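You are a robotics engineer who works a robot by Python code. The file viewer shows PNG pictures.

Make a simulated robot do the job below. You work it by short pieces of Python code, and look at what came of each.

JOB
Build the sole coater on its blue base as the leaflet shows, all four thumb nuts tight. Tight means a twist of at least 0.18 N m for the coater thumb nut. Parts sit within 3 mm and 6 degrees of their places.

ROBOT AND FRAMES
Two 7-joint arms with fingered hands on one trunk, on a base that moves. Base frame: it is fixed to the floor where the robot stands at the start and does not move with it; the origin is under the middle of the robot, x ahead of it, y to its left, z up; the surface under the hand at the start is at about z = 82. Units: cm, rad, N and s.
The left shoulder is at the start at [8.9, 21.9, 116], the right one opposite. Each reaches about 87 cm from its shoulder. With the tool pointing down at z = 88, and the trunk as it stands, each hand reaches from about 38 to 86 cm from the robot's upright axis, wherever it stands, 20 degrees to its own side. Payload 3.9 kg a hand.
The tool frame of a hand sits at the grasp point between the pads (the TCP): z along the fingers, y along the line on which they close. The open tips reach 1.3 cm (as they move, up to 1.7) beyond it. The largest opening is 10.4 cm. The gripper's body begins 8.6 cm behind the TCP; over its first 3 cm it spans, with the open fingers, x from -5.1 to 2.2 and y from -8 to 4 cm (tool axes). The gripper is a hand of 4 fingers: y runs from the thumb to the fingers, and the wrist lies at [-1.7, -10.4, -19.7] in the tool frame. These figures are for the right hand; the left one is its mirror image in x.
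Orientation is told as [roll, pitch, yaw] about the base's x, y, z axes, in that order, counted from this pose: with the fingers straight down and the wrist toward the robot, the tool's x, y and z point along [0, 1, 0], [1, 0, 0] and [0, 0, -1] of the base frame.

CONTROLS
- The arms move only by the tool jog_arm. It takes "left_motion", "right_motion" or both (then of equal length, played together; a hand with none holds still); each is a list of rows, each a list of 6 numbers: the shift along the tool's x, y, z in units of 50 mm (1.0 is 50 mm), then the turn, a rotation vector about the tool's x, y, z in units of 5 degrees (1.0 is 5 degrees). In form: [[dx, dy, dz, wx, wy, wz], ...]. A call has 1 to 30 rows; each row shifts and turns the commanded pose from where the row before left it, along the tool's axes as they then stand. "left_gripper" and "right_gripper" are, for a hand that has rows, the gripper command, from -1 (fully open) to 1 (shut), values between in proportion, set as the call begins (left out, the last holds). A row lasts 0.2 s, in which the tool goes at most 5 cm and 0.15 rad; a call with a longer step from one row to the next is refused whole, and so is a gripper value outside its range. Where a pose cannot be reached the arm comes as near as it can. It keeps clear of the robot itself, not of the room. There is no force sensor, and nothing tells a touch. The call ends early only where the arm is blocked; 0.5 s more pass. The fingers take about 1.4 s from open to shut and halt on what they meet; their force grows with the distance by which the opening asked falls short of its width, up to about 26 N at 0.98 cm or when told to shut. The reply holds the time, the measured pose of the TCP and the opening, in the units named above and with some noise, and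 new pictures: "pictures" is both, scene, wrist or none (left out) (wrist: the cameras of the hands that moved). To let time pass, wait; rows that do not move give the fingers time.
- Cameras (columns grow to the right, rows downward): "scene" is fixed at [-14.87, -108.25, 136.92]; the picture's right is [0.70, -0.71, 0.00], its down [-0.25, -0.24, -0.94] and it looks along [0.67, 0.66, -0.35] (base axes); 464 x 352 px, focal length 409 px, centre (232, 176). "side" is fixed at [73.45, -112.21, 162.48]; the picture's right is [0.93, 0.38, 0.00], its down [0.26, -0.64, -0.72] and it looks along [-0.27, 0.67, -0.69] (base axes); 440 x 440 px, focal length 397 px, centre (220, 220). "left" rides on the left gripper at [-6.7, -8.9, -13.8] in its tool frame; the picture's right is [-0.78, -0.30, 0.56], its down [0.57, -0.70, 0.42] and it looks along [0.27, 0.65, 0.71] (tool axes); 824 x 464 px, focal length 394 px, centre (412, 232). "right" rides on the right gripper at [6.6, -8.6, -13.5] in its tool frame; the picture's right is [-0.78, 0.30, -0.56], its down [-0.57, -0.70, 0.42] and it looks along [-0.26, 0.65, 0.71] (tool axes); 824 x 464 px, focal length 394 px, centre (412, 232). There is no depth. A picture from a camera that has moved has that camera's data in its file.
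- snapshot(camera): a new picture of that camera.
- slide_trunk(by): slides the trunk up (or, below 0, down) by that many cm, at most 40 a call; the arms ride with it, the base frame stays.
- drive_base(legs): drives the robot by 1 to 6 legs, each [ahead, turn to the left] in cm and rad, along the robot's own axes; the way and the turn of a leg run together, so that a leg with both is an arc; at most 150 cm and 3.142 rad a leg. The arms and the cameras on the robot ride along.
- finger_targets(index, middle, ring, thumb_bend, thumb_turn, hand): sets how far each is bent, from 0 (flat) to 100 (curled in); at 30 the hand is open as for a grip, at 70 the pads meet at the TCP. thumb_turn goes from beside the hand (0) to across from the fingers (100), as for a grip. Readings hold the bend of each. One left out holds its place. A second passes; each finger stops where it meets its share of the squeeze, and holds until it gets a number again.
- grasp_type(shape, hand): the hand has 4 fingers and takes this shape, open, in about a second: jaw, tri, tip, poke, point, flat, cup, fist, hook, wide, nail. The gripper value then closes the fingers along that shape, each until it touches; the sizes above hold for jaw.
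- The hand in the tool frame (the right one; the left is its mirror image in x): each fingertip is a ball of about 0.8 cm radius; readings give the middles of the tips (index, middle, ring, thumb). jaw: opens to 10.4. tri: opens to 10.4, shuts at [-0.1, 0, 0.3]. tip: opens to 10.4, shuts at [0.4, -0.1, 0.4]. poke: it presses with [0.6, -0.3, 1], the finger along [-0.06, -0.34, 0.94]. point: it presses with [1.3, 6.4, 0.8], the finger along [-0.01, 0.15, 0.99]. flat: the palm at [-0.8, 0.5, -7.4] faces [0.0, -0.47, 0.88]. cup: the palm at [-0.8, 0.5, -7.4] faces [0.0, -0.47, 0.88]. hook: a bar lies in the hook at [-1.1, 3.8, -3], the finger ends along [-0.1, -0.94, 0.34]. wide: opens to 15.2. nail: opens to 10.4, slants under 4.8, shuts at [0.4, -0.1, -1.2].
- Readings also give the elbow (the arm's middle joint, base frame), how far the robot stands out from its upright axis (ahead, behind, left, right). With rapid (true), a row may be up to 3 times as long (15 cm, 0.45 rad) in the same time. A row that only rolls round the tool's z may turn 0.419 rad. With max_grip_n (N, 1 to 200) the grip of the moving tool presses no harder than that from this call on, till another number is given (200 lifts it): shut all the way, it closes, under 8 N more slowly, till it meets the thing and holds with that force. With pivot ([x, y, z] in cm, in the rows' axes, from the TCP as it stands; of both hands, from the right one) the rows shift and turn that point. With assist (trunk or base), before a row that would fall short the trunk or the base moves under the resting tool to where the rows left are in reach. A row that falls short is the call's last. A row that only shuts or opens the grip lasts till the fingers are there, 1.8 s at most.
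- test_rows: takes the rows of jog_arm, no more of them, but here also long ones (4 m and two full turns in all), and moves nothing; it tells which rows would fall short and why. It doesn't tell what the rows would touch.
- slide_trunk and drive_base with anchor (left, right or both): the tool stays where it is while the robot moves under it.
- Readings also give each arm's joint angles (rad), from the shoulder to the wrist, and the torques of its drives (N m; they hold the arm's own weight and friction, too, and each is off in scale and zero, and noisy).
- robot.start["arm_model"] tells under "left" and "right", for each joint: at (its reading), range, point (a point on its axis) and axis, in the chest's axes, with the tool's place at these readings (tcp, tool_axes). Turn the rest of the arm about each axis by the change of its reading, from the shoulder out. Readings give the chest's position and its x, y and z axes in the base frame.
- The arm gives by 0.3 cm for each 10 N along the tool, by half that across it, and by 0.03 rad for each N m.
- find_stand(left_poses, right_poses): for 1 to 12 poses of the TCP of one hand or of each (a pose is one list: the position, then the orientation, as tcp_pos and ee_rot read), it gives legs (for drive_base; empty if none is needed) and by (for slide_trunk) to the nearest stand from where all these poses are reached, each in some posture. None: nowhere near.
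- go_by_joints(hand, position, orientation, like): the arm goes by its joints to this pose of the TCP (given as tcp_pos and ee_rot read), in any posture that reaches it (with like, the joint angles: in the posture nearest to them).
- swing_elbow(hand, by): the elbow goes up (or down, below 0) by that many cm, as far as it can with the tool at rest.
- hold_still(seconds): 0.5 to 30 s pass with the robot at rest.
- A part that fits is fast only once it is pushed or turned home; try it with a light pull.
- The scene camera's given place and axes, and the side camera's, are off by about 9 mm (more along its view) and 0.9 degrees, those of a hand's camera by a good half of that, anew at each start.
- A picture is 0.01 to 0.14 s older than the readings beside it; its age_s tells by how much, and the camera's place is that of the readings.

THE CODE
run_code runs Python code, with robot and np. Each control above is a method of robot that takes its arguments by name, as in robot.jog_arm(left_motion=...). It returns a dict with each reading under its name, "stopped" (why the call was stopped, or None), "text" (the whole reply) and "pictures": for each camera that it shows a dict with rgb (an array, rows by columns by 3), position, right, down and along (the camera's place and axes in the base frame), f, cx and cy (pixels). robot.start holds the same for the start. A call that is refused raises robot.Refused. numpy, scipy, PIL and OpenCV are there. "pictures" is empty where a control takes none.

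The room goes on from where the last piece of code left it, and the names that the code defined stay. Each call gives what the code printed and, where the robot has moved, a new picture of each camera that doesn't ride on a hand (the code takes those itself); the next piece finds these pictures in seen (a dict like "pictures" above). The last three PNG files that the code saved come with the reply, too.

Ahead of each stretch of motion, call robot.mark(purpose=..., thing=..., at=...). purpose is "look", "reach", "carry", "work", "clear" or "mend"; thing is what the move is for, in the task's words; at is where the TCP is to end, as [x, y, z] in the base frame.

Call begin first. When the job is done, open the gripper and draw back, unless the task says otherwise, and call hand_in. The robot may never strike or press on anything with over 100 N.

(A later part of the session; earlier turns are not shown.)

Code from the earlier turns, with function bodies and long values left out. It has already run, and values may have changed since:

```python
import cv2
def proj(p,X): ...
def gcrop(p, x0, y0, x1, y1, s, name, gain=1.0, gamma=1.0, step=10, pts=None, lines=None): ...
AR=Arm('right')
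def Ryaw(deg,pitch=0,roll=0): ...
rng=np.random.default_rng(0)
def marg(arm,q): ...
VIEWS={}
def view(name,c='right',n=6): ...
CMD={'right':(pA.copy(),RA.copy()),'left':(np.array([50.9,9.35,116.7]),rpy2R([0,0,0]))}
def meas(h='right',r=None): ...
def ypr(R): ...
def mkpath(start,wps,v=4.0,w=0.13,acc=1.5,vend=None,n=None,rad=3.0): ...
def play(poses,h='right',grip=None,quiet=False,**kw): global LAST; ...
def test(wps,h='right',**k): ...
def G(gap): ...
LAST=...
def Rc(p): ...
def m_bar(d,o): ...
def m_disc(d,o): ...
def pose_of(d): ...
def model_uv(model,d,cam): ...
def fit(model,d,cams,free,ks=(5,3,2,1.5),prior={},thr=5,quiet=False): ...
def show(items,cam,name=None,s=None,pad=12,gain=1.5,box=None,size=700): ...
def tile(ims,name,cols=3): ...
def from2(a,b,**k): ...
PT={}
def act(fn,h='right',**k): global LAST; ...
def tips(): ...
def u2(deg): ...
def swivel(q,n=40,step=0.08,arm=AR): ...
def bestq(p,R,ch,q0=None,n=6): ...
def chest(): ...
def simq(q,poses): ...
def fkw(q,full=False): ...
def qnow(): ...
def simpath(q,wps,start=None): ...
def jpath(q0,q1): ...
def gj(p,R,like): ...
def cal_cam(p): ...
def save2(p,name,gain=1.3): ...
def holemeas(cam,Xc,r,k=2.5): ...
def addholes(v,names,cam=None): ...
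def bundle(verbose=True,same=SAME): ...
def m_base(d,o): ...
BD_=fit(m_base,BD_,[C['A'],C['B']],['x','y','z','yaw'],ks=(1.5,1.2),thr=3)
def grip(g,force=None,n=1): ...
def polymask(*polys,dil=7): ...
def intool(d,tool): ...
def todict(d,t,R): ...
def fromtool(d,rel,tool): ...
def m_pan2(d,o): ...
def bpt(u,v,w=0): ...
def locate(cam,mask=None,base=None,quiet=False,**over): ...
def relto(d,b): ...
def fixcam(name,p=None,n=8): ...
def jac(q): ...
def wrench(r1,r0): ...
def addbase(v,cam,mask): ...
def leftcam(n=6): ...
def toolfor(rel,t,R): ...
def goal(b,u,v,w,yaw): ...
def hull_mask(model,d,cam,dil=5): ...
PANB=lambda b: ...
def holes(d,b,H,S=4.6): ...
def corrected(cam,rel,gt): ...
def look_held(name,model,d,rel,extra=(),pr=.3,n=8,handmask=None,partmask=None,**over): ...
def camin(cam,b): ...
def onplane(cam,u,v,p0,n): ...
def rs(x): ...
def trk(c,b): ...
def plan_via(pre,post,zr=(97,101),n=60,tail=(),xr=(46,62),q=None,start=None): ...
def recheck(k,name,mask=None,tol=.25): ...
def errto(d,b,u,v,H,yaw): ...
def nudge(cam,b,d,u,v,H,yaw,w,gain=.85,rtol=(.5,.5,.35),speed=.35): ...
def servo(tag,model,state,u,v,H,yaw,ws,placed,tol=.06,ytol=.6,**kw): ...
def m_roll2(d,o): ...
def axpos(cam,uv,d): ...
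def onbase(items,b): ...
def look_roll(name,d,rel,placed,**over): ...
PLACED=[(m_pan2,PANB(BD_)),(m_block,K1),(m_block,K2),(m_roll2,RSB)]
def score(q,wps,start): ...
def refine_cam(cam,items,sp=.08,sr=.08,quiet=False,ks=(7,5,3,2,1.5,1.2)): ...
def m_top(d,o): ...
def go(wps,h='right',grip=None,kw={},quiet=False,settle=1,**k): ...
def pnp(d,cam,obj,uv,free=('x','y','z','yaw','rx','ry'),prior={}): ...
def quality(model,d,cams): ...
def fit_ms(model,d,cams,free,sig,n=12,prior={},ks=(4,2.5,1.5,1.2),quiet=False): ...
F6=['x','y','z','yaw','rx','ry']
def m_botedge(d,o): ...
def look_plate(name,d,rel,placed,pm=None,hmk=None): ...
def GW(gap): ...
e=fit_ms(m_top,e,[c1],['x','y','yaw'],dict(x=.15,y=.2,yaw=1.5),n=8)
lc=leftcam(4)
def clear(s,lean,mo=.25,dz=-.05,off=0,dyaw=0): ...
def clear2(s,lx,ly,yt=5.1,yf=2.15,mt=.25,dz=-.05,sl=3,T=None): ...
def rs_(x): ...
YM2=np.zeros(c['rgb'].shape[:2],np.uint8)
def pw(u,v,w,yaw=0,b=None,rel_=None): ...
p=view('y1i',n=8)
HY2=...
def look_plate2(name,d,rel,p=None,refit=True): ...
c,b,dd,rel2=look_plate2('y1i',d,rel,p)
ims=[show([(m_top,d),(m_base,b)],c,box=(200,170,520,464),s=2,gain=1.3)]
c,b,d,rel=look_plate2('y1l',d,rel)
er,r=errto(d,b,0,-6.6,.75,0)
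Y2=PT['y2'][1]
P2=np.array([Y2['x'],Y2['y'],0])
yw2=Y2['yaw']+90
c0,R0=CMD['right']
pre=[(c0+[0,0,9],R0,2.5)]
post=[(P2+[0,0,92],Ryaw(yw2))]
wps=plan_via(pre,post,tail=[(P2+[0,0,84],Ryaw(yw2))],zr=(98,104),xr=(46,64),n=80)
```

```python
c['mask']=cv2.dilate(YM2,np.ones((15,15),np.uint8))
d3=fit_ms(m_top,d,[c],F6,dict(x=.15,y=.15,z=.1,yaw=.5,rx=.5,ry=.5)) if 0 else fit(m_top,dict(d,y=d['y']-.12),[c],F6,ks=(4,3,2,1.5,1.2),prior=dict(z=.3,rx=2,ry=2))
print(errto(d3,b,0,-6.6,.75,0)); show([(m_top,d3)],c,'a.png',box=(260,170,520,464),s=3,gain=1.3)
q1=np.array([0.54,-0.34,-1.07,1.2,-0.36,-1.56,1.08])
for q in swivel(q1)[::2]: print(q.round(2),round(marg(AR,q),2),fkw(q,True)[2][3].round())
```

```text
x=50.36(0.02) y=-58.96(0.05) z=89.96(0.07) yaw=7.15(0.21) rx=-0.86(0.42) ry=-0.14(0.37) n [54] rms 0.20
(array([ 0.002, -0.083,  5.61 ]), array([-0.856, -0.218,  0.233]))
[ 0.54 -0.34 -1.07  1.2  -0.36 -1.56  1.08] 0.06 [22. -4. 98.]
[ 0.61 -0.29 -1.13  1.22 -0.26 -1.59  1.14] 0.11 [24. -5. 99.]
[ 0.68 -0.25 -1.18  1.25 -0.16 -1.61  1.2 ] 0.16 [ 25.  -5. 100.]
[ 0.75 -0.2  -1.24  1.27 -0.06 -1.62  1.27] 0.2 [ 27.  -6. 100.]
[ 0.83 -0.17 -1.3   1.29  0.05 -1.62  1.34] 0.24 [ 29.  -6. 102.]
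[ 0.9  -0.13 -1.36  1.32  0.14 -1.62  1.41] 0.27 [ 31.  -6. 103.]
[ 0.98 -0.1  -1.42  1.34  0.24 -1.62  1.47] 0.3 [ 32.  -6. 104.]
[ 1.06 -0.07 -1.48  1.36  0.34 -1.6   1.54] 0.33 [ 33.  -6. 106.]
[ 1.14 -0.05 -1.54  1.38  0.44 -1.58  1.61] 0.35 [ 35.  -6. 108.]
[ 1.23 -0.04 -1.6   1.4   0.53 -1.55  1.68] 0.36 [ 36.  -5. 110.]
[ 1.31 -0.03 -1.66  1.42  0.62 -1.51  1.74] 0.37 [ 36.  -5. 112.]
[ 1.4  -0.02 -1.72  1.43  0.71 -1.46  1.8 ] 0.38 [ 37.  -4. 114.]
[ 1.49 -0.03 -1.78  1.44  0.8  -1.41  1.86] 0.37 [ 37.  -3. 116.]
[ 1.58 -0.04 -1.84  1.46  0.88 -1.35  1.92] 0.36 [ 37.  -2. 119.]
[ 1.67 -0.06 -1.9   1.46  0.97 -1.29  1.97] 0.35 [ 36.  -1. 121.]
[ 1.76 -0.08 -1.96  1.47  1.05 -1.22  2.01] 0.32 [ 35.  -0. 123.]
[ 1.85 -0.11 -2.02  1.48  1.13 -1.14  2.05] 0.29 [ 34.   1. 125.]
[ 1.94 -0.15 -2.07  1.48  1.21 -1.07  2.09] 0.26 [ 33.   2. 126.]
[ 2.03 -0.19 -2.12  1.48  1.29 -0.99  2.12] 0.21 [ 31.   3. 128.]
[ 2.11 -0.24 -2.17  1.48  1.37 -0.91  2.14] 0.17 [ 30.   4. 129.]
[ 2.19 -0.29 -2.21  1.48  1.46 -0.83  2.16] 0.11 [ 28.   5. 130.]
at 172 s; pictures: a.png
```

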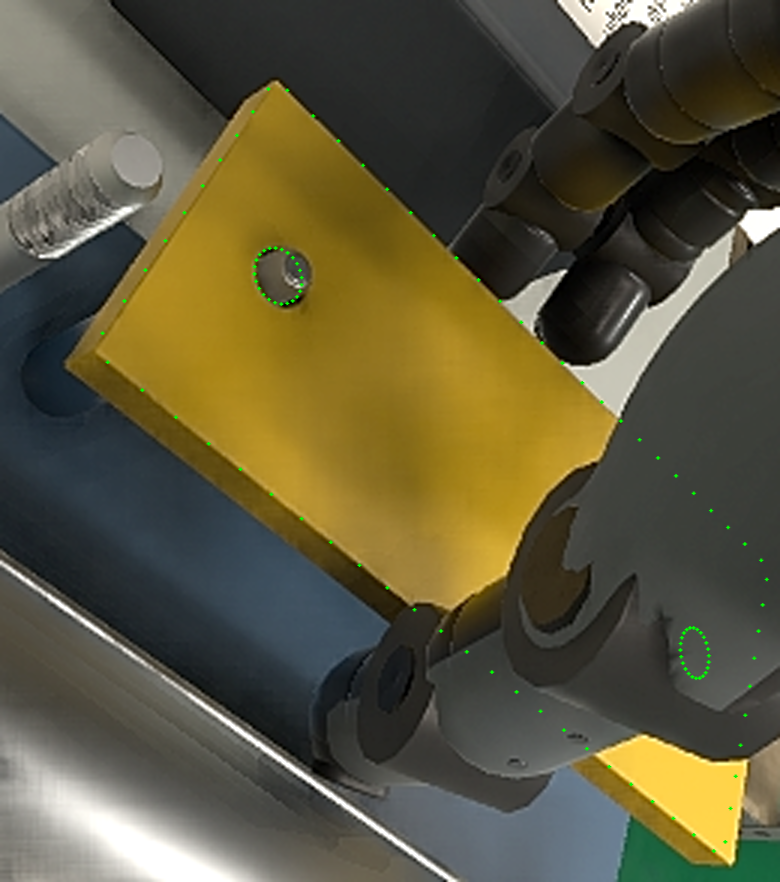

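```python
Y1B=dict(PT['y1'][1]); tt,RR=goal(BD_,0,-6.6,6.25,0); Y1B=todict(Y1B,tt,RR); PLACED.append((m_bar,Y1B))
_,qa=simpath(qnow(),pre,CMD['right']); print(_)
ch,Rh=chest(); qb,_=AR.ik(Rh.T@(P2+[0,0,92]-ch),Rh.T@Ryaw(yw2),np.array([0.98,-0.1,-1.42,1.34,0.24,-1.62,1.47]),50); print(qb.round(2))
js=[]
for f in np.linspace(0,1,9):
    t,R,Pj=fkw(qa+(qb-qa)*f,True); js.append((t,R)); print(t.round(1),ypr(R).round(),Pj[3].round())
for cand in ([(np.array([60,-30,101.]),Ryaw(-25)),(np.array([57,8,99.]),Ryaw(50))],[(np.array([58,-14,100.]),Ryaw(10))],[(np.array([52,-14,100.]),Ryaw(20))],js[2:-2:2]):
    w_=pre+list(cand)+post
    print(simpath(qnow(),w_+[(P2+[0,0,84],Ryaw(yw2))],CMD['right'])[0]); test(w_+[(P2+[0,0,84],Ryaw(yw2))])
```

```text
err 0.000 marg 0.27 q2max 0.44 q6max -1.59 end [ 0.47  0.44  0.8   1.5  -0.63 -1.74  0.58] elb [ 29. -30. 100.]
[ 1.05 -0.09 -1.29  1.47  0.29 -1.78  1.4 ]
[ 50.9 -60.   98.7] [ 0. -0. -0.] [ 29. -30. 100.]
[ 61.5 -48.7  99.1] [14. -5.  1.] [ 31. -27. 100.]
[ 68.7 -34.8  99.9] [27. -9.  2.] [ 33. -23. 101.]
[ 71.9 -19.6 100.8] [ 41. -12.   2.] [ 34. -20. 101.]
[ 70.9  -4.6 101.4] [ 54. -13.   2.] [ 34. -17. 102.]
[ 66.1   9.  101.2] [ 67. -13.   2.] [ 35. -13. 103.]
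[58.5 19.8 99.6] [ 79. -11.   1.] [ 35. -11. 104.]
[49.5 27.  96.5] [90. -6.  1.] [ 34.  -8. 105.]
[40.7 30.4 92. ] [99. -0. -0.] [ 33.  -6. 106.]
err 0.058 marg 0.03 q2max 0.42 q6max -1.56 end [ 0.54 -0.34 -1.07  1.2  -0.36 -1.56  1.08] elb [22. -4. 98.]
every row is in reach
right fingertips at the last pose, as now bent (base frame): [[43.2, 32.1, 83.5], [43.9, 30.3, 83.9], [40.7, 28.3, 89.8], [36.1, 29.1, 83.6]]
err 0.066 marg 0.03 q2max 0.42 q6max -1.56 end [ 0.54 -0.34 -1.07  1.2  -0.36 -1.56  1.08] elb [22. -4. 98.]
every row is in reach
right fingertips at the last pose, as now bent (base frame): [[43.1, 32.1, 83.5], [43.8, 30.3, 83.9], [40.6, 28.3, 89.9], [36.0, 29.1, 83.6]]
err 0.064 marg 0.03 q2max 0.42 q6max -1.56 end [ 0.54 -0.34 -1.07  1.2  -0.36 -1.56  1.08] elb [22. -4. 98.]
every row is in reach
right fingertips at the last pose, as now bent (base frame): [[43.1, 32.1, 83.5], [43.8, 30.3, 83.8], [40.6, 28.3, 89.8], [36.0, 29.1, 83.6]]
err 0.000 marg 0.03 q2max 0.42 q6max -1.56 end [ 0.54 -0.34 -1.07  1.2  -0.35 -1.56  1.08] elb [22. -4. 98.]
every row is in reach
right fingertips at the last pose, as now bent (base frame): [[43.2, 32.1, 83.5], [43.9, 30.3, 83.9], [40.6, 28.3, 89.8], [36.1, 29.1, 83.6]]
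at 172 s; pictures: scene, side
```

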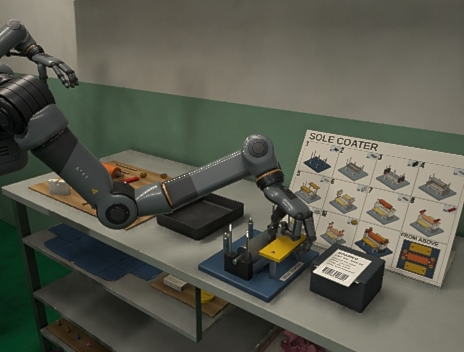

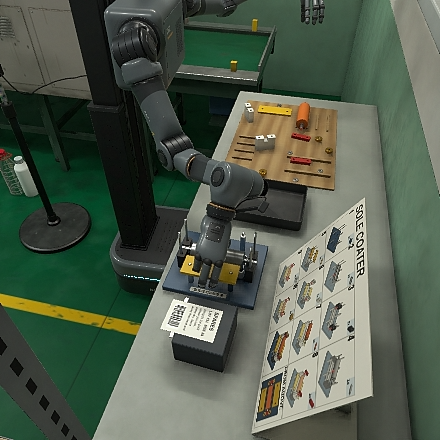

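```python
import types,builtins
R0=np.array([[0,1,0],[1,0,0],[0,0,-1.]])
print(ypr(CMD['right'][1]),LAST['right_ee_rot'])
used={}
def names(co):
    import dis
    s={i.argval for i in dis.get_instructions(co) if i.opname in('LOAD_GLOBAL','LOAD_NAME')}
    for k in co.co_consts:
        if isinstance(k,types.CodeType): s|=names(k)
    return s
for n_,f_ in list(globals().items()):
    if isinstance(f_,types.FunctionType) and f_.__globals__ is globals():
        for x in names(f_.__code__):
            if x in globals() and not isinstance(globals()[x],(types.FunctionType,types.ModuleType,type)): used.setdefault(x,[]).append(n_)
for k,v in used.items(): print(k,v[:8])
```

```text
[-81.089  -0.842 -10.098] [-0.177, -0.015, -1.417]
robot ['avg', 'play', 'test', 'act']
R0 ['rpy2R', 'R2rpy']
Xs ['rs']
piv ['rs']
st ['rs']
c2 ['rs']
q2 ['rs']
rng ['sols', 'plan_via', 'fit_ms']
MR0 ['camat']
LAST ['view', 'meas', 'report', 'play', 'act', 'tips', 'chest', 'qnow']
VIEWS ['view', 'bundle', 'addholes']
CMD ['report', 'play', 'go', 'test', 'act', 'gj', 'grip', 'corrected']
LOG ['play', 'act']
OBS ['addobs', 'bundle', 'addholes', 'addbase']
MNOM ['toolpose', 'bundle']
BP0 ['bundle']
SIG ['bundle']
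BN ['bundle']
CAL ['bundle', 'cal_cam', 'addholes', 'fixcam']
AR ['simq', 'bestq', 'fkw', 'simpath', 'jac', 'score']
BD_ ['bpt', 'locate', 'addbase', 'camin', 'onbase', 'clear', 'clear2', 'pw']
LEFTCAM ['leftcam']
dK2 ['PANB']
HAND ['look_held']
KM ['look_held']
TRK ['trk']
PT ['recheck']
OPENM ['recheck']
RMk ['look_roll']
HANDR ['look_roll']
YMk ['look_plate']
F6 ['look_plate', 'look_plate2']
HANDY ['look_plate']
c ['rs_']
obj2 ['rs_']
uv ['rs_']
t_ ['clear', 'clear2']
R_ ['clear', 'clear2']
k_ ['clear', 'clear2']
rel ['pw']
YM2 ['look_plate2']
HY2 ['look_plate2']
PLACED ['look_plate2']
at 172 s; pictures: none, as the robot has not moved
```

```python
cc,Rc=CMD['right']
pre=[(cc+[0,0,9],Rc,2.5)]; post=[(P2+[0,0,91],Ryaw(yw2))]; tail=[(P2+[0,0,84],Ryaw(yw2))]
s_,qa=simpath(qnow(),pre,CMD['right']); print(s_)
wps=plan_via(pre,post,tail=tail,zr=(98,103),xr=(46,64),n=80)
s_,q1=simpath(qnow(),wps+tail,CMD['right']); print(s_); test(wps+tail)
for q in swivel(q1)[::3]: print(q.round(2),round(marg(AR,q),2),fkw(q,True)[2][3].round())
```

```text
err 0.000 marg 0.27 q2max 0.44 q6max -1.59 end [ 0.47  0.44  0.8   1.5  -0.63 -1.74  0.58] elb [ 29. -30. 100.]
via [ 47.6 -21.3 100.6] -20.0 marg 0.03 [ 0.45 -0.35 -0.59  1.38  0.41 -1.41 -0.69] 33
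err 0.000 marg 0.03 q2max 0.41 q6max -1.41 end [ 0.45 -0.35 -0.59  1.38  0.41 -1.41 -0.68] elb [21. -5. 98.]
every row is in reach
right fingertips at the last pose, as now bent (base frame): [[39.4, 33.1, 83.6], [41.3, 33.5, 83.6], [43.8, 30.3, 89.4], [41.3, 25.6, 83.7]]
[ 1.82  0.17 -2.03  1.52  1.95 -0.16 -0.07] 0.53 [ 39.  -6. 127.]
[ 1.75  0.21 -1.98  1.53  1.77 -0.21  0.04] 0.58 [ 40.  -7. 125.]
[ 1.65  0.26 -1.89  1.54  1.61 -0.3   0.09] 0.66 [ 41.  -9. 123.]
[ 1.53  0.29 -1.78  1.54  1.49 -0.42  0.08] 0.69 [ 41. -11. 120.]
[ 1.4   0.31 -1.65  1.54  1.39 -0.54  0.04] 0.71 [ 41. -12. 117.]
[ 1.28  0.3  -1.53  1.53  1.29 -0.66 -0.  ] 0.7 [ 40. -13. 113.]
[ 1.15  0.28 -1.4   1.53  1.2  -0.77 -0.06] 0.68 [ 39. -14. 110.]
[ 1.03  0.24 -1.27  1.52  1.11 -0.89 -0.13] 0.64 [ 38. -14. 107.]
[ 0.91  0.18 -1.15  1.5   1.02 -1.   -0.2 ] 0.58 [ 35. -14. 104.]
[ 0.81  0.1  -1.04  1.49  0.92 -1.1  -0.28] 0.51 [ 33. -13. 102.]
[ 0.71  0.01 -0.93  1.47  0.81 -1.19 -0.36] 0.42 [ 30. -12. 100.]
[ 0.62 -0.09 -0.82  1.44  0.7  -1.27 -0.45] 0.32 [ 28. -10.  98.]
[ 0.54 -0.19 -0.72  1.42  0.58 -1.34 -0.55] 0.21 [25. -8. 98.]
[ 0.47 -0.31 -0.62  1.39  0.45 -1.39 -0.65] 0.09 [22. -6. 97.]
at 172 s; pictures: scene, side
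```

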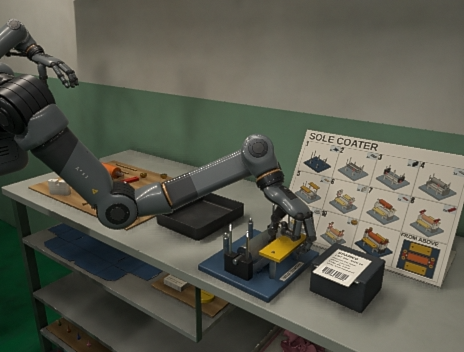

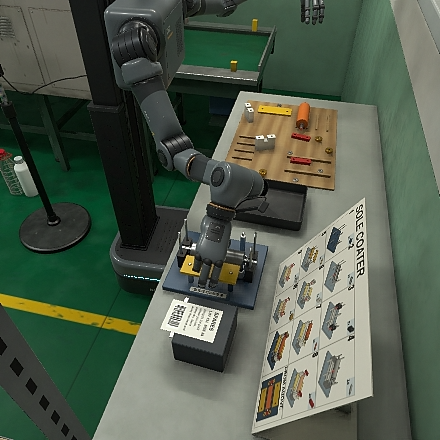

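```python
def plan2(pre,post,tail=(),n=150,zr=(98,103),xr=(46,66),q=None,start=None,wl=.004):
    q=qnow() if q is None else q; start=CMD['right'] if start is None else start
    a=pre[-1] if pre else start; b_=post[0]; ya,yb=ypr(a[1])[0],ypr(b_[1])[0]; out=[]
    for i in range(n):
        f=np.array([rng.uniform(.2,.4),rng.uniform(.6,.8)]); g_=np.sort(rng.uniform(0,1,2))
        vs=[(np.array([rng.uniform(*xr),a[0][1]+(b_[0][1]-a[0][1])*f[k],rng.uniform(*zr)]),Ryaw(ya+(yb-ya)*g_[k],rng.uniform(-12,12)*(i%2),0)) for k in (0,1)]
        out.append((score(q,list(pre)+vs+list(post)+list(tail),start),vs))
    out.sort(key=lambda x:-x[0][0])
    for s,vs in out[:4]: print(round(s[0],2),'marg %.2f'%s[1],s[2].round(2),s[3],[(v[0].round(),ypr(v[1]).round()) for v in vs])
    return list(pre)+out[0][1]+list(post)
wps=plan2(pre,post,tail,n=120)
ch,Rh=chest(); qb,_=AR.ik(Rh.T@(P2+[0,0,91]-ch),Rh.T@Ryaw(yw2),np.array([0.91,0.18,-1.15,1.5,1.02,-1.0,-0.2]),50); print(qb.round(2))
for f in np.linspace(0,1,9):
    t,R,Pj=fkw(qa+(qb-qa)*f,True); print(t.round(1),ypr(R).round(),Pj[3].round())
```

```text
-0.46 marg 0.03 [ 0.45 -0.35 -0.59  1.38  0.41 -1.41 -0.68] 33 [(array([ 51., -36., 101.]), array([-42.,   0.,   0.])), (array([ 47.,  12., 100.]), array([43.,  0.,  0.]))]
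-0.46 marg 0.03 [ 0.45 -0.35 -0.59  1.38  0.41 -1.41 -0.68] 34 [(array([ 48., -39., 100.]), array([-36.,   0.,   0.])), (array([ 47.,   4., 101.]), array([28.,  0.,  0.]))]
-0.47 marg 0.03 [ 0.45 -0.35 -0.58  1.38  0.4  -1.41 -0.69] 34 [(array([ 53., -40.,  98.]), array([-38., -11.,   0.])), (array([ 54.,  -5., 101.]), array([37.,  0.,  0.]))]
-0.47 marg 0.03 [ 0.45 -0.35 -0.59  1.38  0.41 -1.41 -0.68] 37 [(array([ 54., -38.,  99.]), array([-69.,   0.,   0.])), (array([52.,  2., 98.]), array([-5.,  0.,  0.]))]
[ 0.99  0.21 -1.07  1.62  1.06 -1.12 -0.13]
[ 50.9 -60.   98.7] [-81.  -1. -10.] [ 29. -30. 100.]
[ 62.4 -50.4 100.2] [-56.  -2.  -6.] [ 31. -28. 100.]
[ 70.9 -37.5 101.9] [-31.  -4.  -4.] [ 33. -26. 101.]
[ 75.3 -22.5 103.3] [-7. -7. -3.] [ 34. -23. 102.]
[ 75.2  -7.  103.8] [17. -9. -4.] [ 35. -21. 103.]
[ 70.6   7.4 102.9] [40. -9. -6.] [ 36. -19. 104.]
[ 62.4  19.2 100.4] [62. -7. -6.] [ 36. -17. 104.]
[51.9 27.  96.4] [82. -4. -4.] [ 37. -15. 105.]
[40.7 30.4 91. ] [99. -0. -0.] [ 37. -14. 106.]
at 172 s; pictures: none, as the robot has not moved
```

```python
wps=pre+[(np.array([49,-20,100.5]),Ryaw(-5))]+[(P2+[0,0,91],Ryaw(yw2))]
po=mkpath(CMD['right'],wps,v=4.7,w=.14); print(len(po))
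s_,q1=simpath(qnow(),wps+tail,CMD['right']); print(s_)
back=[(P2+[0,0,95],Ryaw(yw2)),(np.array([50,-12,97.]),Ryaw(98)),(bpt(0,6.6,12),Ryaw(97)),(bpt(0,6.6,6.6),Ryaw(97))]
print(simpath(q1,back)[0]); test(wps+tail+back)
```

```text
29
err 0.000 marg 0.03 q2max 0.42 q6max -1.41 end [ 0.45 -0.35 -0.59  1.38  0.41 -1.41 -0.68] elb [21. -5. 98.]
err 0.000 marg 0.03 q2max 1.06 q6max -1.44 end [-0.05  1.02  0.42  1.47  1.64 -1.92 -1.61] elb [ 18. -45. 107.]
every row is in reach
right fingertips at the last pose, as now bent (base frame): [[47.5, -43.2, 89.8], [49.4, -42.8, 89.8], [51.8, -46.2, 95.6], [49.1, -50.7, 89.9]]
at 172 s; pictures: scene, side
```

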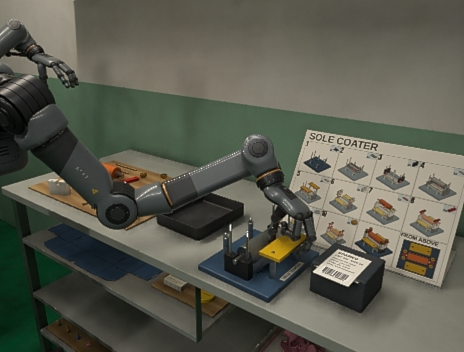

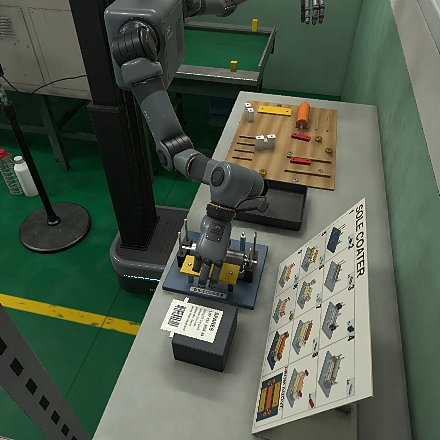

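```python
robot.mark(purpose='reach',thing='second yellow plate',at=[Y2['x'],Y2['y'],84.05])
play(po+[po[-1]])
p=view('y2a',n=8); c=cal_cam(p); lc=leftcam(4)
c['mask']=HY2
e=fit(m_top,dict(Y2,H=.75,rx=0,ry=0),[c,lc],['x','y','z','yaw'],ks=(4,2.5,1.5,1.2))
w4=fit(m_disc,PT['w4'][1],[c,lc],['x','y','z'],ks=(4,2.5,1.5,1.2))
show([(m_top,e),(m_disc,w4)],c,'a.png',box=(100,100,620,464),s=2,gain=1.3)
```

```text
t=178.2 right tcp [40.72 30.46 90.89] ypr [99.5  0.3  0.2] err [ 0.03  0.03 -0.11] rerr [-0.32  0.18  0.16] gap 6.17 stop None q [ 0.94  0.16 -1.02  1.6   1.01 -1.18 -0.16] ch 120.81
Traceback (most recent call last):
  File "code125", line 3, in <module>
    p=view('y2a',n=8); c=cal_cam(p); lc=leftcam(4)
                         ~~~~~~~^^^
  File "code28", line 6, in cal_cam
    t,R=toolpose(p); M=CAL['M'][p['cam']]; c=mkcam(t+R@M[0],R@M[1],p); c['tool']=(t,R); return c
        ~~~~~~~~^^^
  File "code17", line 27, in toolpose
    R2=Rc(p)@M[1].T; R=orth(R1+R2); t2=p['position']-R@M[0]
       ~~^^^
TypeError: 'numpy.ndarray' object is not callable
at 178 s; pictures: scene, side
```

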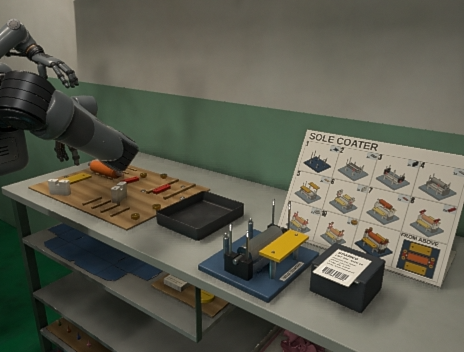

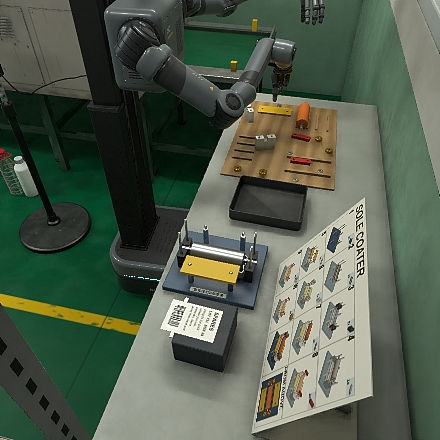

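```python
def Rc(p): return np.stack([p['right'],p['down'],p['along']],1)
used={}
for n_,f_ in list(globals().items()):
    if isinstance(f_,types.FunctionType) and f_.__globals__ is globals():
        for x in names(f_.__code__):
            if x in globals() and not isinstance(globals()[x],(types.FunctionType,types.ModuleType,type)): used.setdefault(x,[]).append(n_)
print(list(used))
SAFE={k:v for k,v in globals().items() if isinstance(v,types.FunctionType) or k in('R0','rng','MR0','MNOM','CAL','AR','BD_','F6','OPENM','KM','HAND')}
def restore():
    for k,v in SAFE.items():
        if isinstance(v,types.FunctionType) and isinstance(globals().get(k),types.FunctionType): continue
        if globals().get(k) is not v: print('restored',k); globals()[k]=v
print(sorted(k for k,v in SAFE.items() if len(k)<5))
c=cal_cam(p); lc=leftcam(4); print(c['tool'][0],ypr(c['tool'][1]))
c['mask']=HY2
e=fit(m_top,dict(Y2,H=.75,rx=0,ry=0),[c,lc],['x','y','z','yaw'],ks=(4,2.5,1.5,1.2))
w4=fit(m_disc,PT['w4'][1],[c,lc],['x','y','z'],ks=(4,2.5,1.5,1.2))
show([(m_top,e),(m_disc,w4)],c,'a.png',box=(100,100,620,464),s=2,gain=1.3)
```

```text
['robot', 'R0', 'Xs', 'piv', 'st', 'c2', 'q2', 'rng', 'MR0', 'LAST', 'VIEWS', 'CMD', 'LOG', 'OBS', 'MNOM', 'BP0', 'SIG', 'BN', 'CAL', 'AR', 'BD_', 'LEFTCAM', 'dK2', 'HAND', 'KM', 'TRK', 'PT', 'OPENM', 'RMk', 'HANDR', 'YMk', 'F6', 'HANDY', 'c', 'obj2', 'uv', 't_', 'R_', 'k_', 'rel', 'YM2', 'HY2', 'PLACED']
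['AR', 'BD_', 'CAL', 'F6', 'G', 'GW', 'HAND', 'KM', 'MNOM', 'MR0', 'PANB', 'R0', 'Rc', 'Ryaw', 'act', 'avg', 'bpt', 'cat', 'circ', 'crop', 'fit', 'fkw', 'gj', 'go', 'goal', 'grip', 'jac', 'marg', 'meas', 'onz', 'orth', 'play', 'pnp', 'proj', 'pw', 'qnow', 'ray', 'rng', 'rotm', 'rs', 'rs_', 'seg', 'show', 'simq', 'sols', 'sp', 'test', 'tile', 'tips', 'tri', 'trk', 'u2', 'view', 'vis', 'ypr']
[40.753 30.44  90.902] [99.424  0.289  0.203]
x=40.76(0.00) y=30.36(0.00) z=83.52(0.01) yaw=9.33(0.05) n [69, 108] rms 0.22
x=41.13(0.01) y=35.74(0.01) z=83.10(0.01) n [42, 45] rms 0.29
at 178 s; pictures: a.png
```

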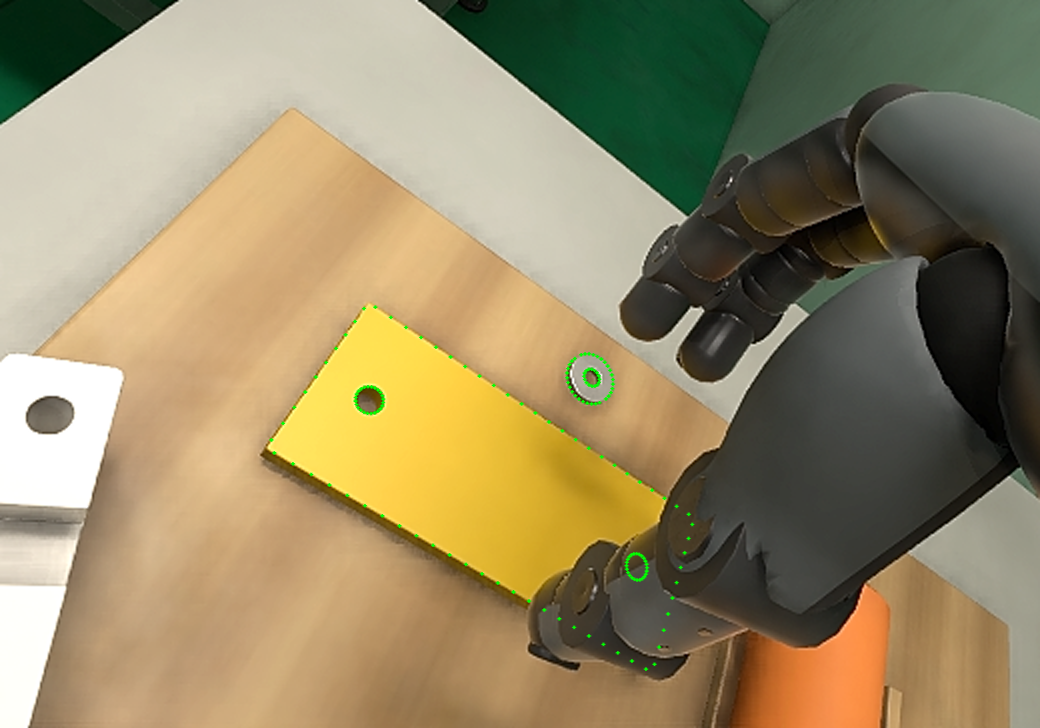

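```python
Y2=e; P2=np.array([e['x'],e['y'],0]); yw2=e['yaw']+90; PT['y2']=(m_top,dict(e)); PT['w4']=(m_disc,w4)
r_a=LAST
go([(P2+[0,0,85.2],Ryaw(yw2),2),(P2+[0,0,84.0],Ryaw(yw2),.5)],grip=G(5.8),kw=dict(max_grip_n=6))
pm,Rm=meas(); print(tips().tolist(),LAST['right_bend'],(pm+tips()@Rm.T)[:,2].round(2)); print(wrench(LAST,r_a))
p=view('y2b',n=6); c=cal_cam(p); c['mask']=HY2
e=fit(m_top,Y2,[c],F6,ks=(3,2,1.5,1.2),prior=dict(rx=.2,ry=.2))
t4,R4=pose_of(e); tp=c['tool'][0]+tips()@c['tool'][1].T; print(((tp-t4)@R4).round(2))
ims=[show([(m_top,e)],c,box=(280,170,520,464),s=3,gain=1.3)]
lc=leftcam(4); uu=proj(lc,P2+[0,0,84]); ims.append(gcrop(lc,uu[0]-70,uu[1]-70,uu[0]+70,uu[1]+70,6,None,1.5,.9,0,pts=proj(lc,tp)))
tile(ims,'a.png')
```

```text
t=179.8 right tcp [40.87 30.34 84.02] ypr [99.4  0.2  0.1] err [ 0.11 -0.02  0.02] rerr [-0.19  0.09  0.02] gap 5.78 stop None q [ 0.86  0.14 -1.09  1.49  0.97 -1.06 -0.24] ch 120.81
[[1.0, 3.55, 0.42], [-1.13, 3.72, 0.36], [-2.96, -0.65, -5.36], [-0.03, -3.81, 0.31]] [48.0, 48.0, 95.0, 48.0, 99.0] [83.59 83.65 89.38 83.72]
(array([ 3.727,  1.042,  2.504, -0.326,  0.725,  0.448]), array([-1.3 , -0.53, -1.56,  0.15,  0.09, -0.12,  0.  ]))
x=40.84(0.00) y=30.38(0.03) z=83.63(0.04) yaw=9.35(0.13) rx=-0.04(0.18) ry=-0.03(0.18) n [54] rms 0.21
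[[-0.93  3.49  0.04]
 [ 1.2   3.66  0.1 ]
 [ 3.04 -0.7   5.82]
 [ 0.1  -3.87  0.16]]
at 180 s; pictures: scene, side, a.png
```

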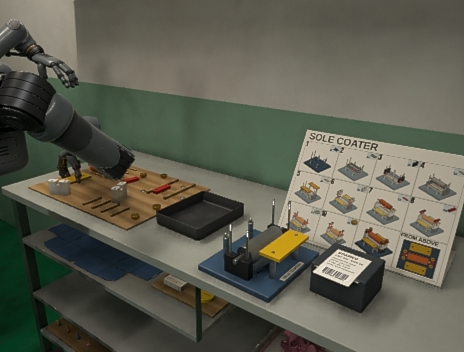

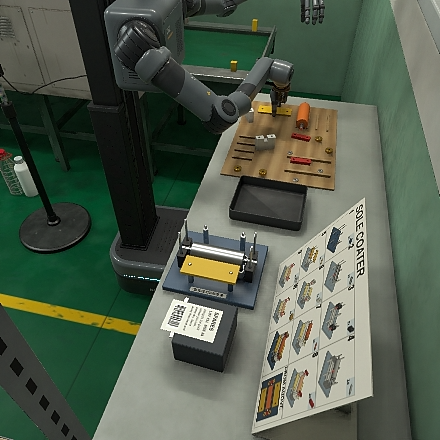

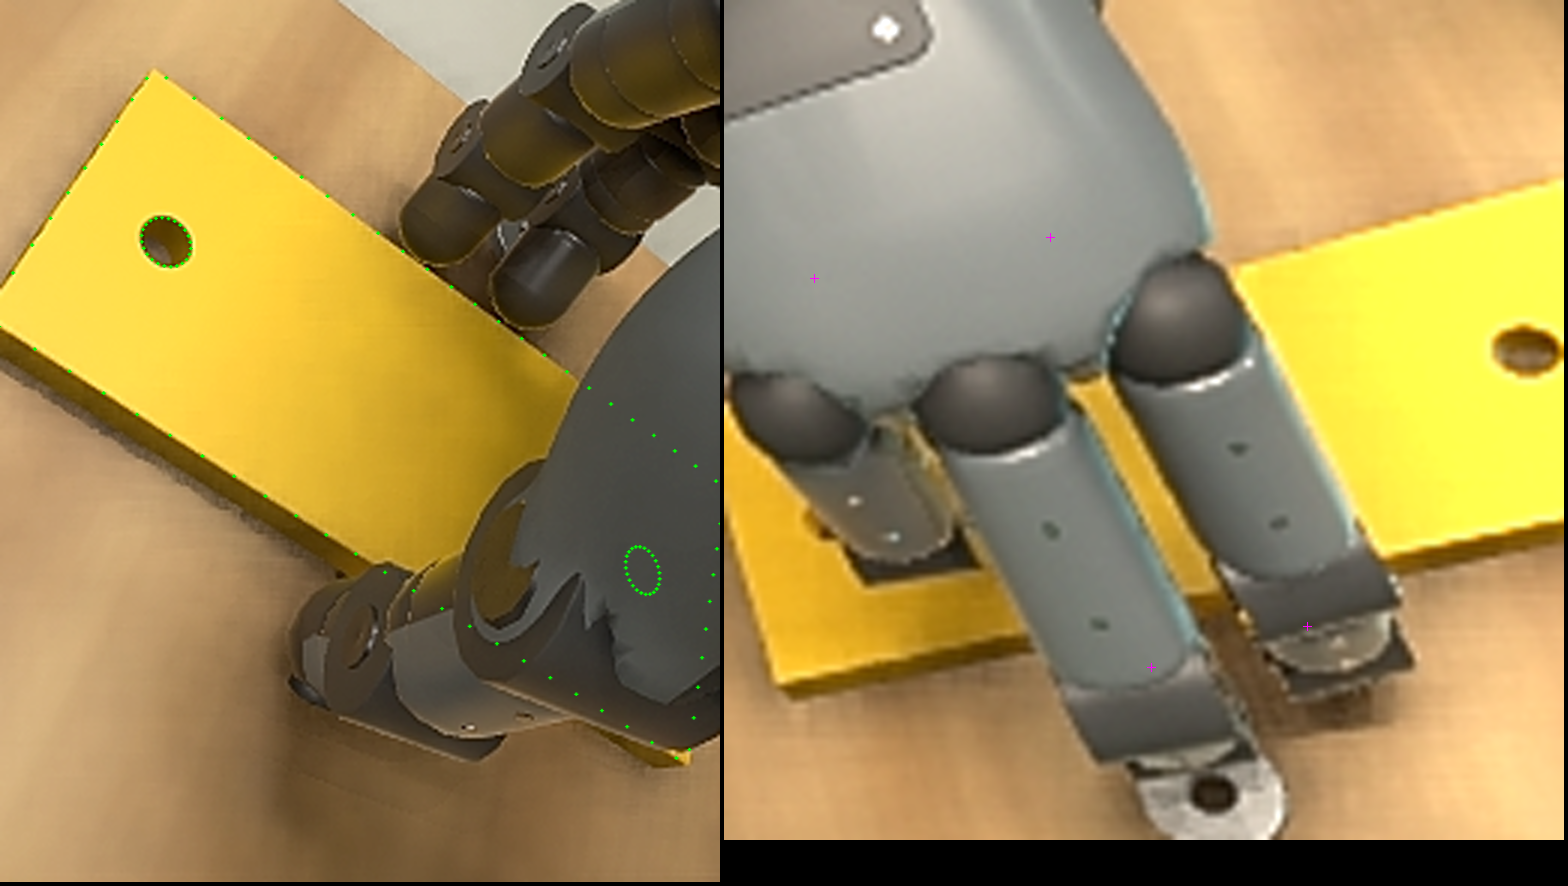

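```python
r_a=LAST
go([(P2+[0,0,83.8],Ryaw(yw2),.4)])
pm,Rm=meas(); print(tips().tolist(),LAST['right_bend'],(pm+tips()@Rm.T)[:,2].round(2)); print(wrench(LAST,r_a))
def relplate(name,e,pr=dict(rx=.3,ry=.3),ks=(3,2,1.5,1.2)):
    p=view(name,n=6); c=cal_cam(p); c['mask']=HY3
    e=fit(m_top,e,[c],F6,ks=ks,prior=pr)
    t4,R4=pose_of(e); tp=c['tool'][0]+tips()@c['tool'][1].T; print(((tp-t4)@R4).round(2)[[0,1,3]].tolist()); return c,e
HY3=np.zeros(c['rgb'].shape[:2],np.uint8); cv2.fillPoly(HY3,[np.array([(370,395),(378,362),(405,350),(432,342),(445,322),(462,315),(468,290),(445,282),(408,255),(410,225),(440,170),(530,130),(824,130),(824,464),(520,464),(515,410),(470,412),(445,428),(370,410)])],1)
c,e=relplate('y2c',e)
show([(m_top,e)],c,'a.png',box=(280,170,520,464),s=3,gain=1.3)
```

```text
t=180.6 right tcp [40.81 30.47 84.08] ypr [99.4 -0.2  0.1] err [0.05 0.11 0.28] rerr [0.16 0.08 0.02] gap 5.78 stop None q [ 0.86  0.14 -1.09  1.49  0.97 -1.05 -0.24] ch 120.85
[[0.98, 3.71, 0.38], [-1.09, 3.63, 0.44], [-2.96, -0.65, -5.36], [-0.03, -3.81, 0.31]] [47.0, 48.0, 95.0, 48.0, 99.0] [83.71 83.65 89.44 83.76]
(array([-2.047, -3.615,  2.823,  0.621, -0.388, -0.321]), array([-0.43,  0.04, -0.65, -1.07,  0.06, -0.19, -0.04]))
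x=40.75(0.00) y=30.37(0.02) z=83.62(0.03) yaw=9.33(0.12) rx=0.07(0.19) ry=0.00(0.19) n [58] rms 0.22
[[-0.92, 3.69, 0.11], [1.15, 3.61, 0.05], [0.09, -3.83, 0.17]]
at 181 s; pictures: scene, side, a.png
```

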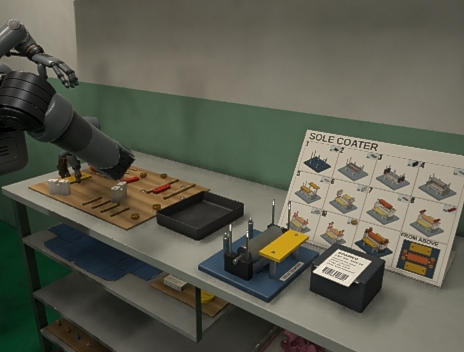

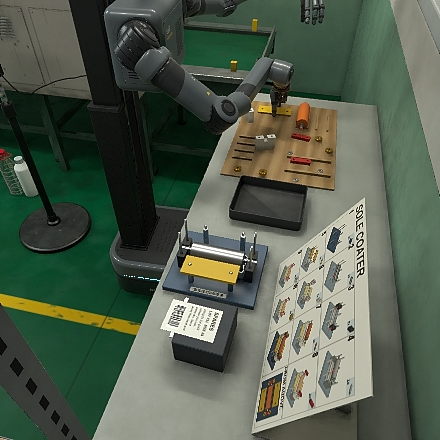

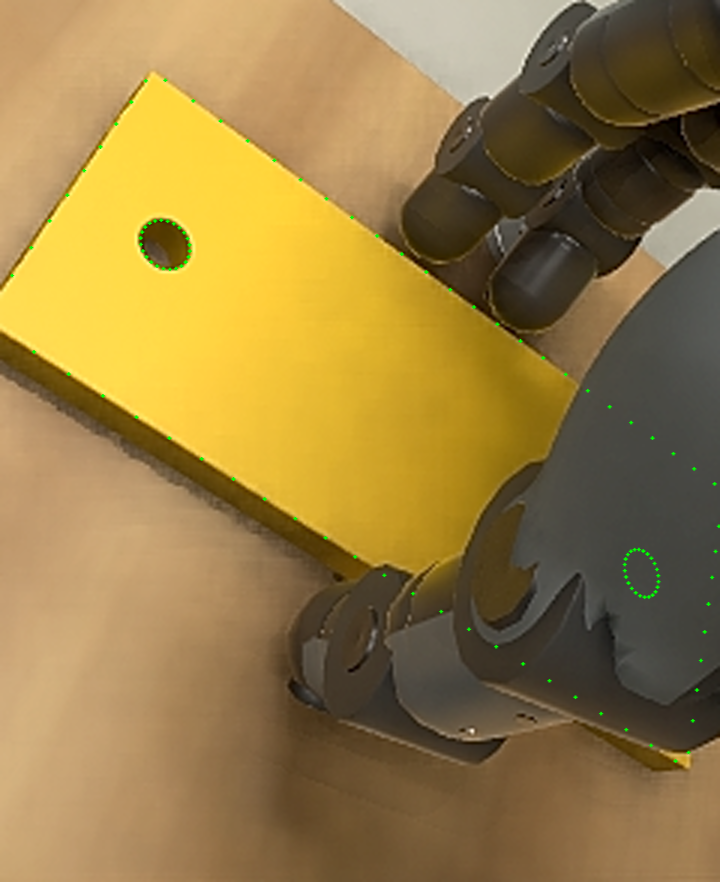

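```python
tg=(P2+[0,0,83.95],Ryaw(yw2))
play([tg]*5,grip=1,max_grip_n=8); print(tips().tolist(),LAST['right_bend'])
c,e=relplate('y2d',e,pr=dict(rx=1,ry=1))
show([(m_top,e)],c,'a.png',box=(280,170,520,464),s=3,gain=1.3)
```

```text
t=182.1 right tcp [40.83 30.48 84.11] ypr [99.4 -0.1  0.2] err [0.07 0.12 0.16] rerr [0.09 0.19 0.02] gap 4.59 stop None q [ 0.86  0.14 -1.09  1.49  0.97 -1.05 -0.24] ch 120.85
[[1.01, 2.95, 0.44], [-1.04, 3.06, 0.46], [-2.95, -0.73, -5.87], [-0.02, -3.31, 0.24]] [52.0, 52.0, 98.0, 52.0, 100.0]
x=40.72(0.00) y=30.25(0.02) z=83.63(0.03) yaw=9.29(0.13) rx=-0.26(0.24) ry=-0.05(0.24) n [60] rms 0.20
[[-0.94, 3.06, 0.05], [1.11, 3.17, 0.02], [0.09, -3.2, 0.21]]
at 182 s; pictures: scene, side, a.png
```

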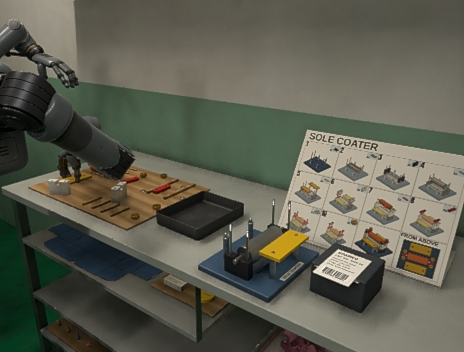

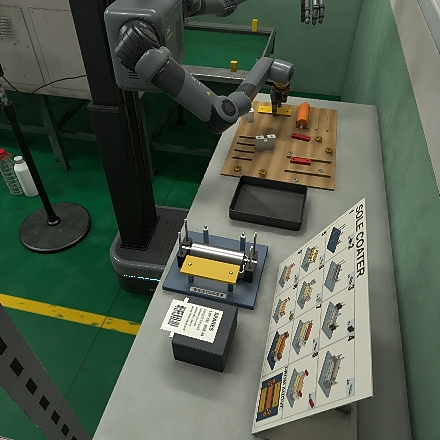

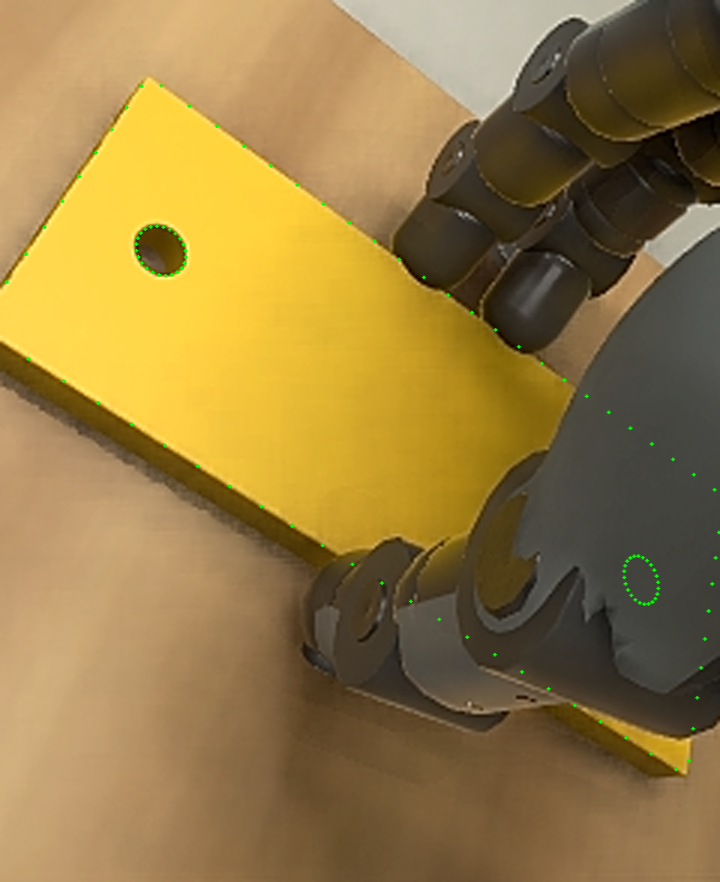

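```python
robot.mark(purpose='carry',thing='second yellow plate',at=bpt(0,6.6,6.7).tolist())
go([(P2+[0,0,85.5],Ryaw(yw2),.6)]); print(tips().tolist(),LAST['right_bend'])
p=view('y2e',n=1); c=cal_cam(p)
gcrop(c,280,170,520,464,3,'a.png',1.3,1,20)
```

```text
t=183.4 right tcp [40.88 30.43 85.5 ] ypr [99.5 -0.1  0.1] err [0.12 0.07 0.  ] rerr [0.05 0.07 0.13] gap 2.81 stop None q [ 0.87  0.15 -1.07  1.52  0.98 -1.08 -0.22] ch 120.85
[[0.92, 2.12, 0.38], [-1.13, 2.18, 0.37], [-3.05, -0.73, -5.5], [-0.08, -2.32, 0.38]] [59.0, 59.0, 96.0, 59.0, 100.0]
at 183 s; pictures: scene, side, a.png
```

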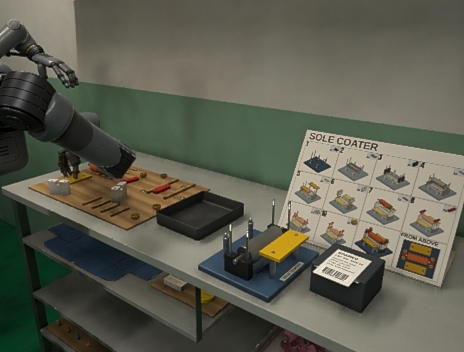

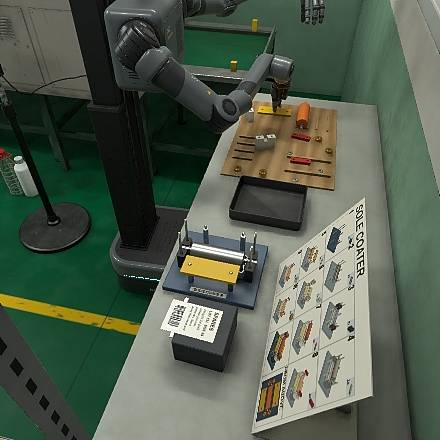

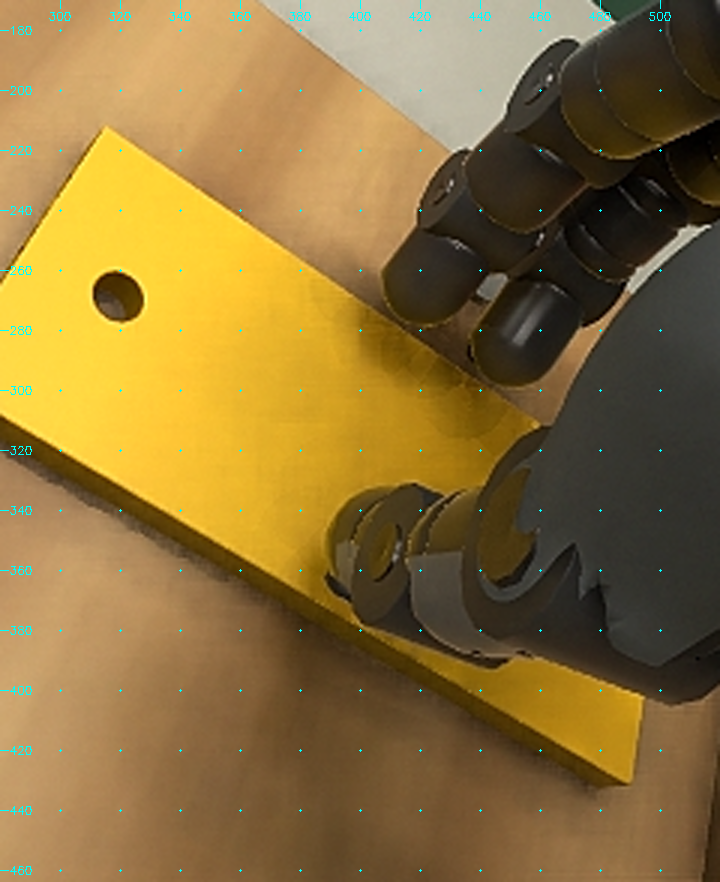

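```python
print(list(VIEWS)[-40:])
r=robot.snapshot(camera='right'); print(r['text'][:50] if 'text' in r else r.keys())
p=view('y2f',n=8); c=cal_cam(p); lc=leftcam(8); print(p['read']['right_fingertips'],p['read']['right_finger_gap'])
tp=c['tool'][0]+np.array(p['read']['right_fingertips'])@c['tool'][1].T
ims=[gcrop(c,380,240,490,380,7,None,2.6,.75,10,pts=proj(c,tp))]
uu=proj(lc,P2+[0,0,85]); ims.append(gcrop(lc,uu[0]-50,uu[1]-50,uu[0]+70,uu[1]+70,7,None,1.6,.8,0,pts=proj(lc,tp)))
tile(ims,'a.png')
```

```text
['Q40', 'Q5', 'Q6', 'Q7', 'R0a', 'R1a', 'R2', 'R3', 'R4', 'R5', 'R6', 'R7', 'R8', 'R9', 'S0', 'S1', 'S1b', 'S2', 'S3', 'S4', 'S5', 'T0', 'T1', 'T2', 'T3', 'y1c', 'y1d', 'y1e', 'y1f', 'y1g', 'y1h', 'y1i', 'y1j', 'y1k', 'y1l', 'y2a', 'y2b', 'y2c', 'y2d', 'y2e']
taken
[[0.92, 2.12, 0.38], [-1.13, 2.18, 0.37], [-3.05, -0.73, -5.5], [-0.08, -2.32, 0.38]] 2.81
at 184 s; pictures: a.png
```

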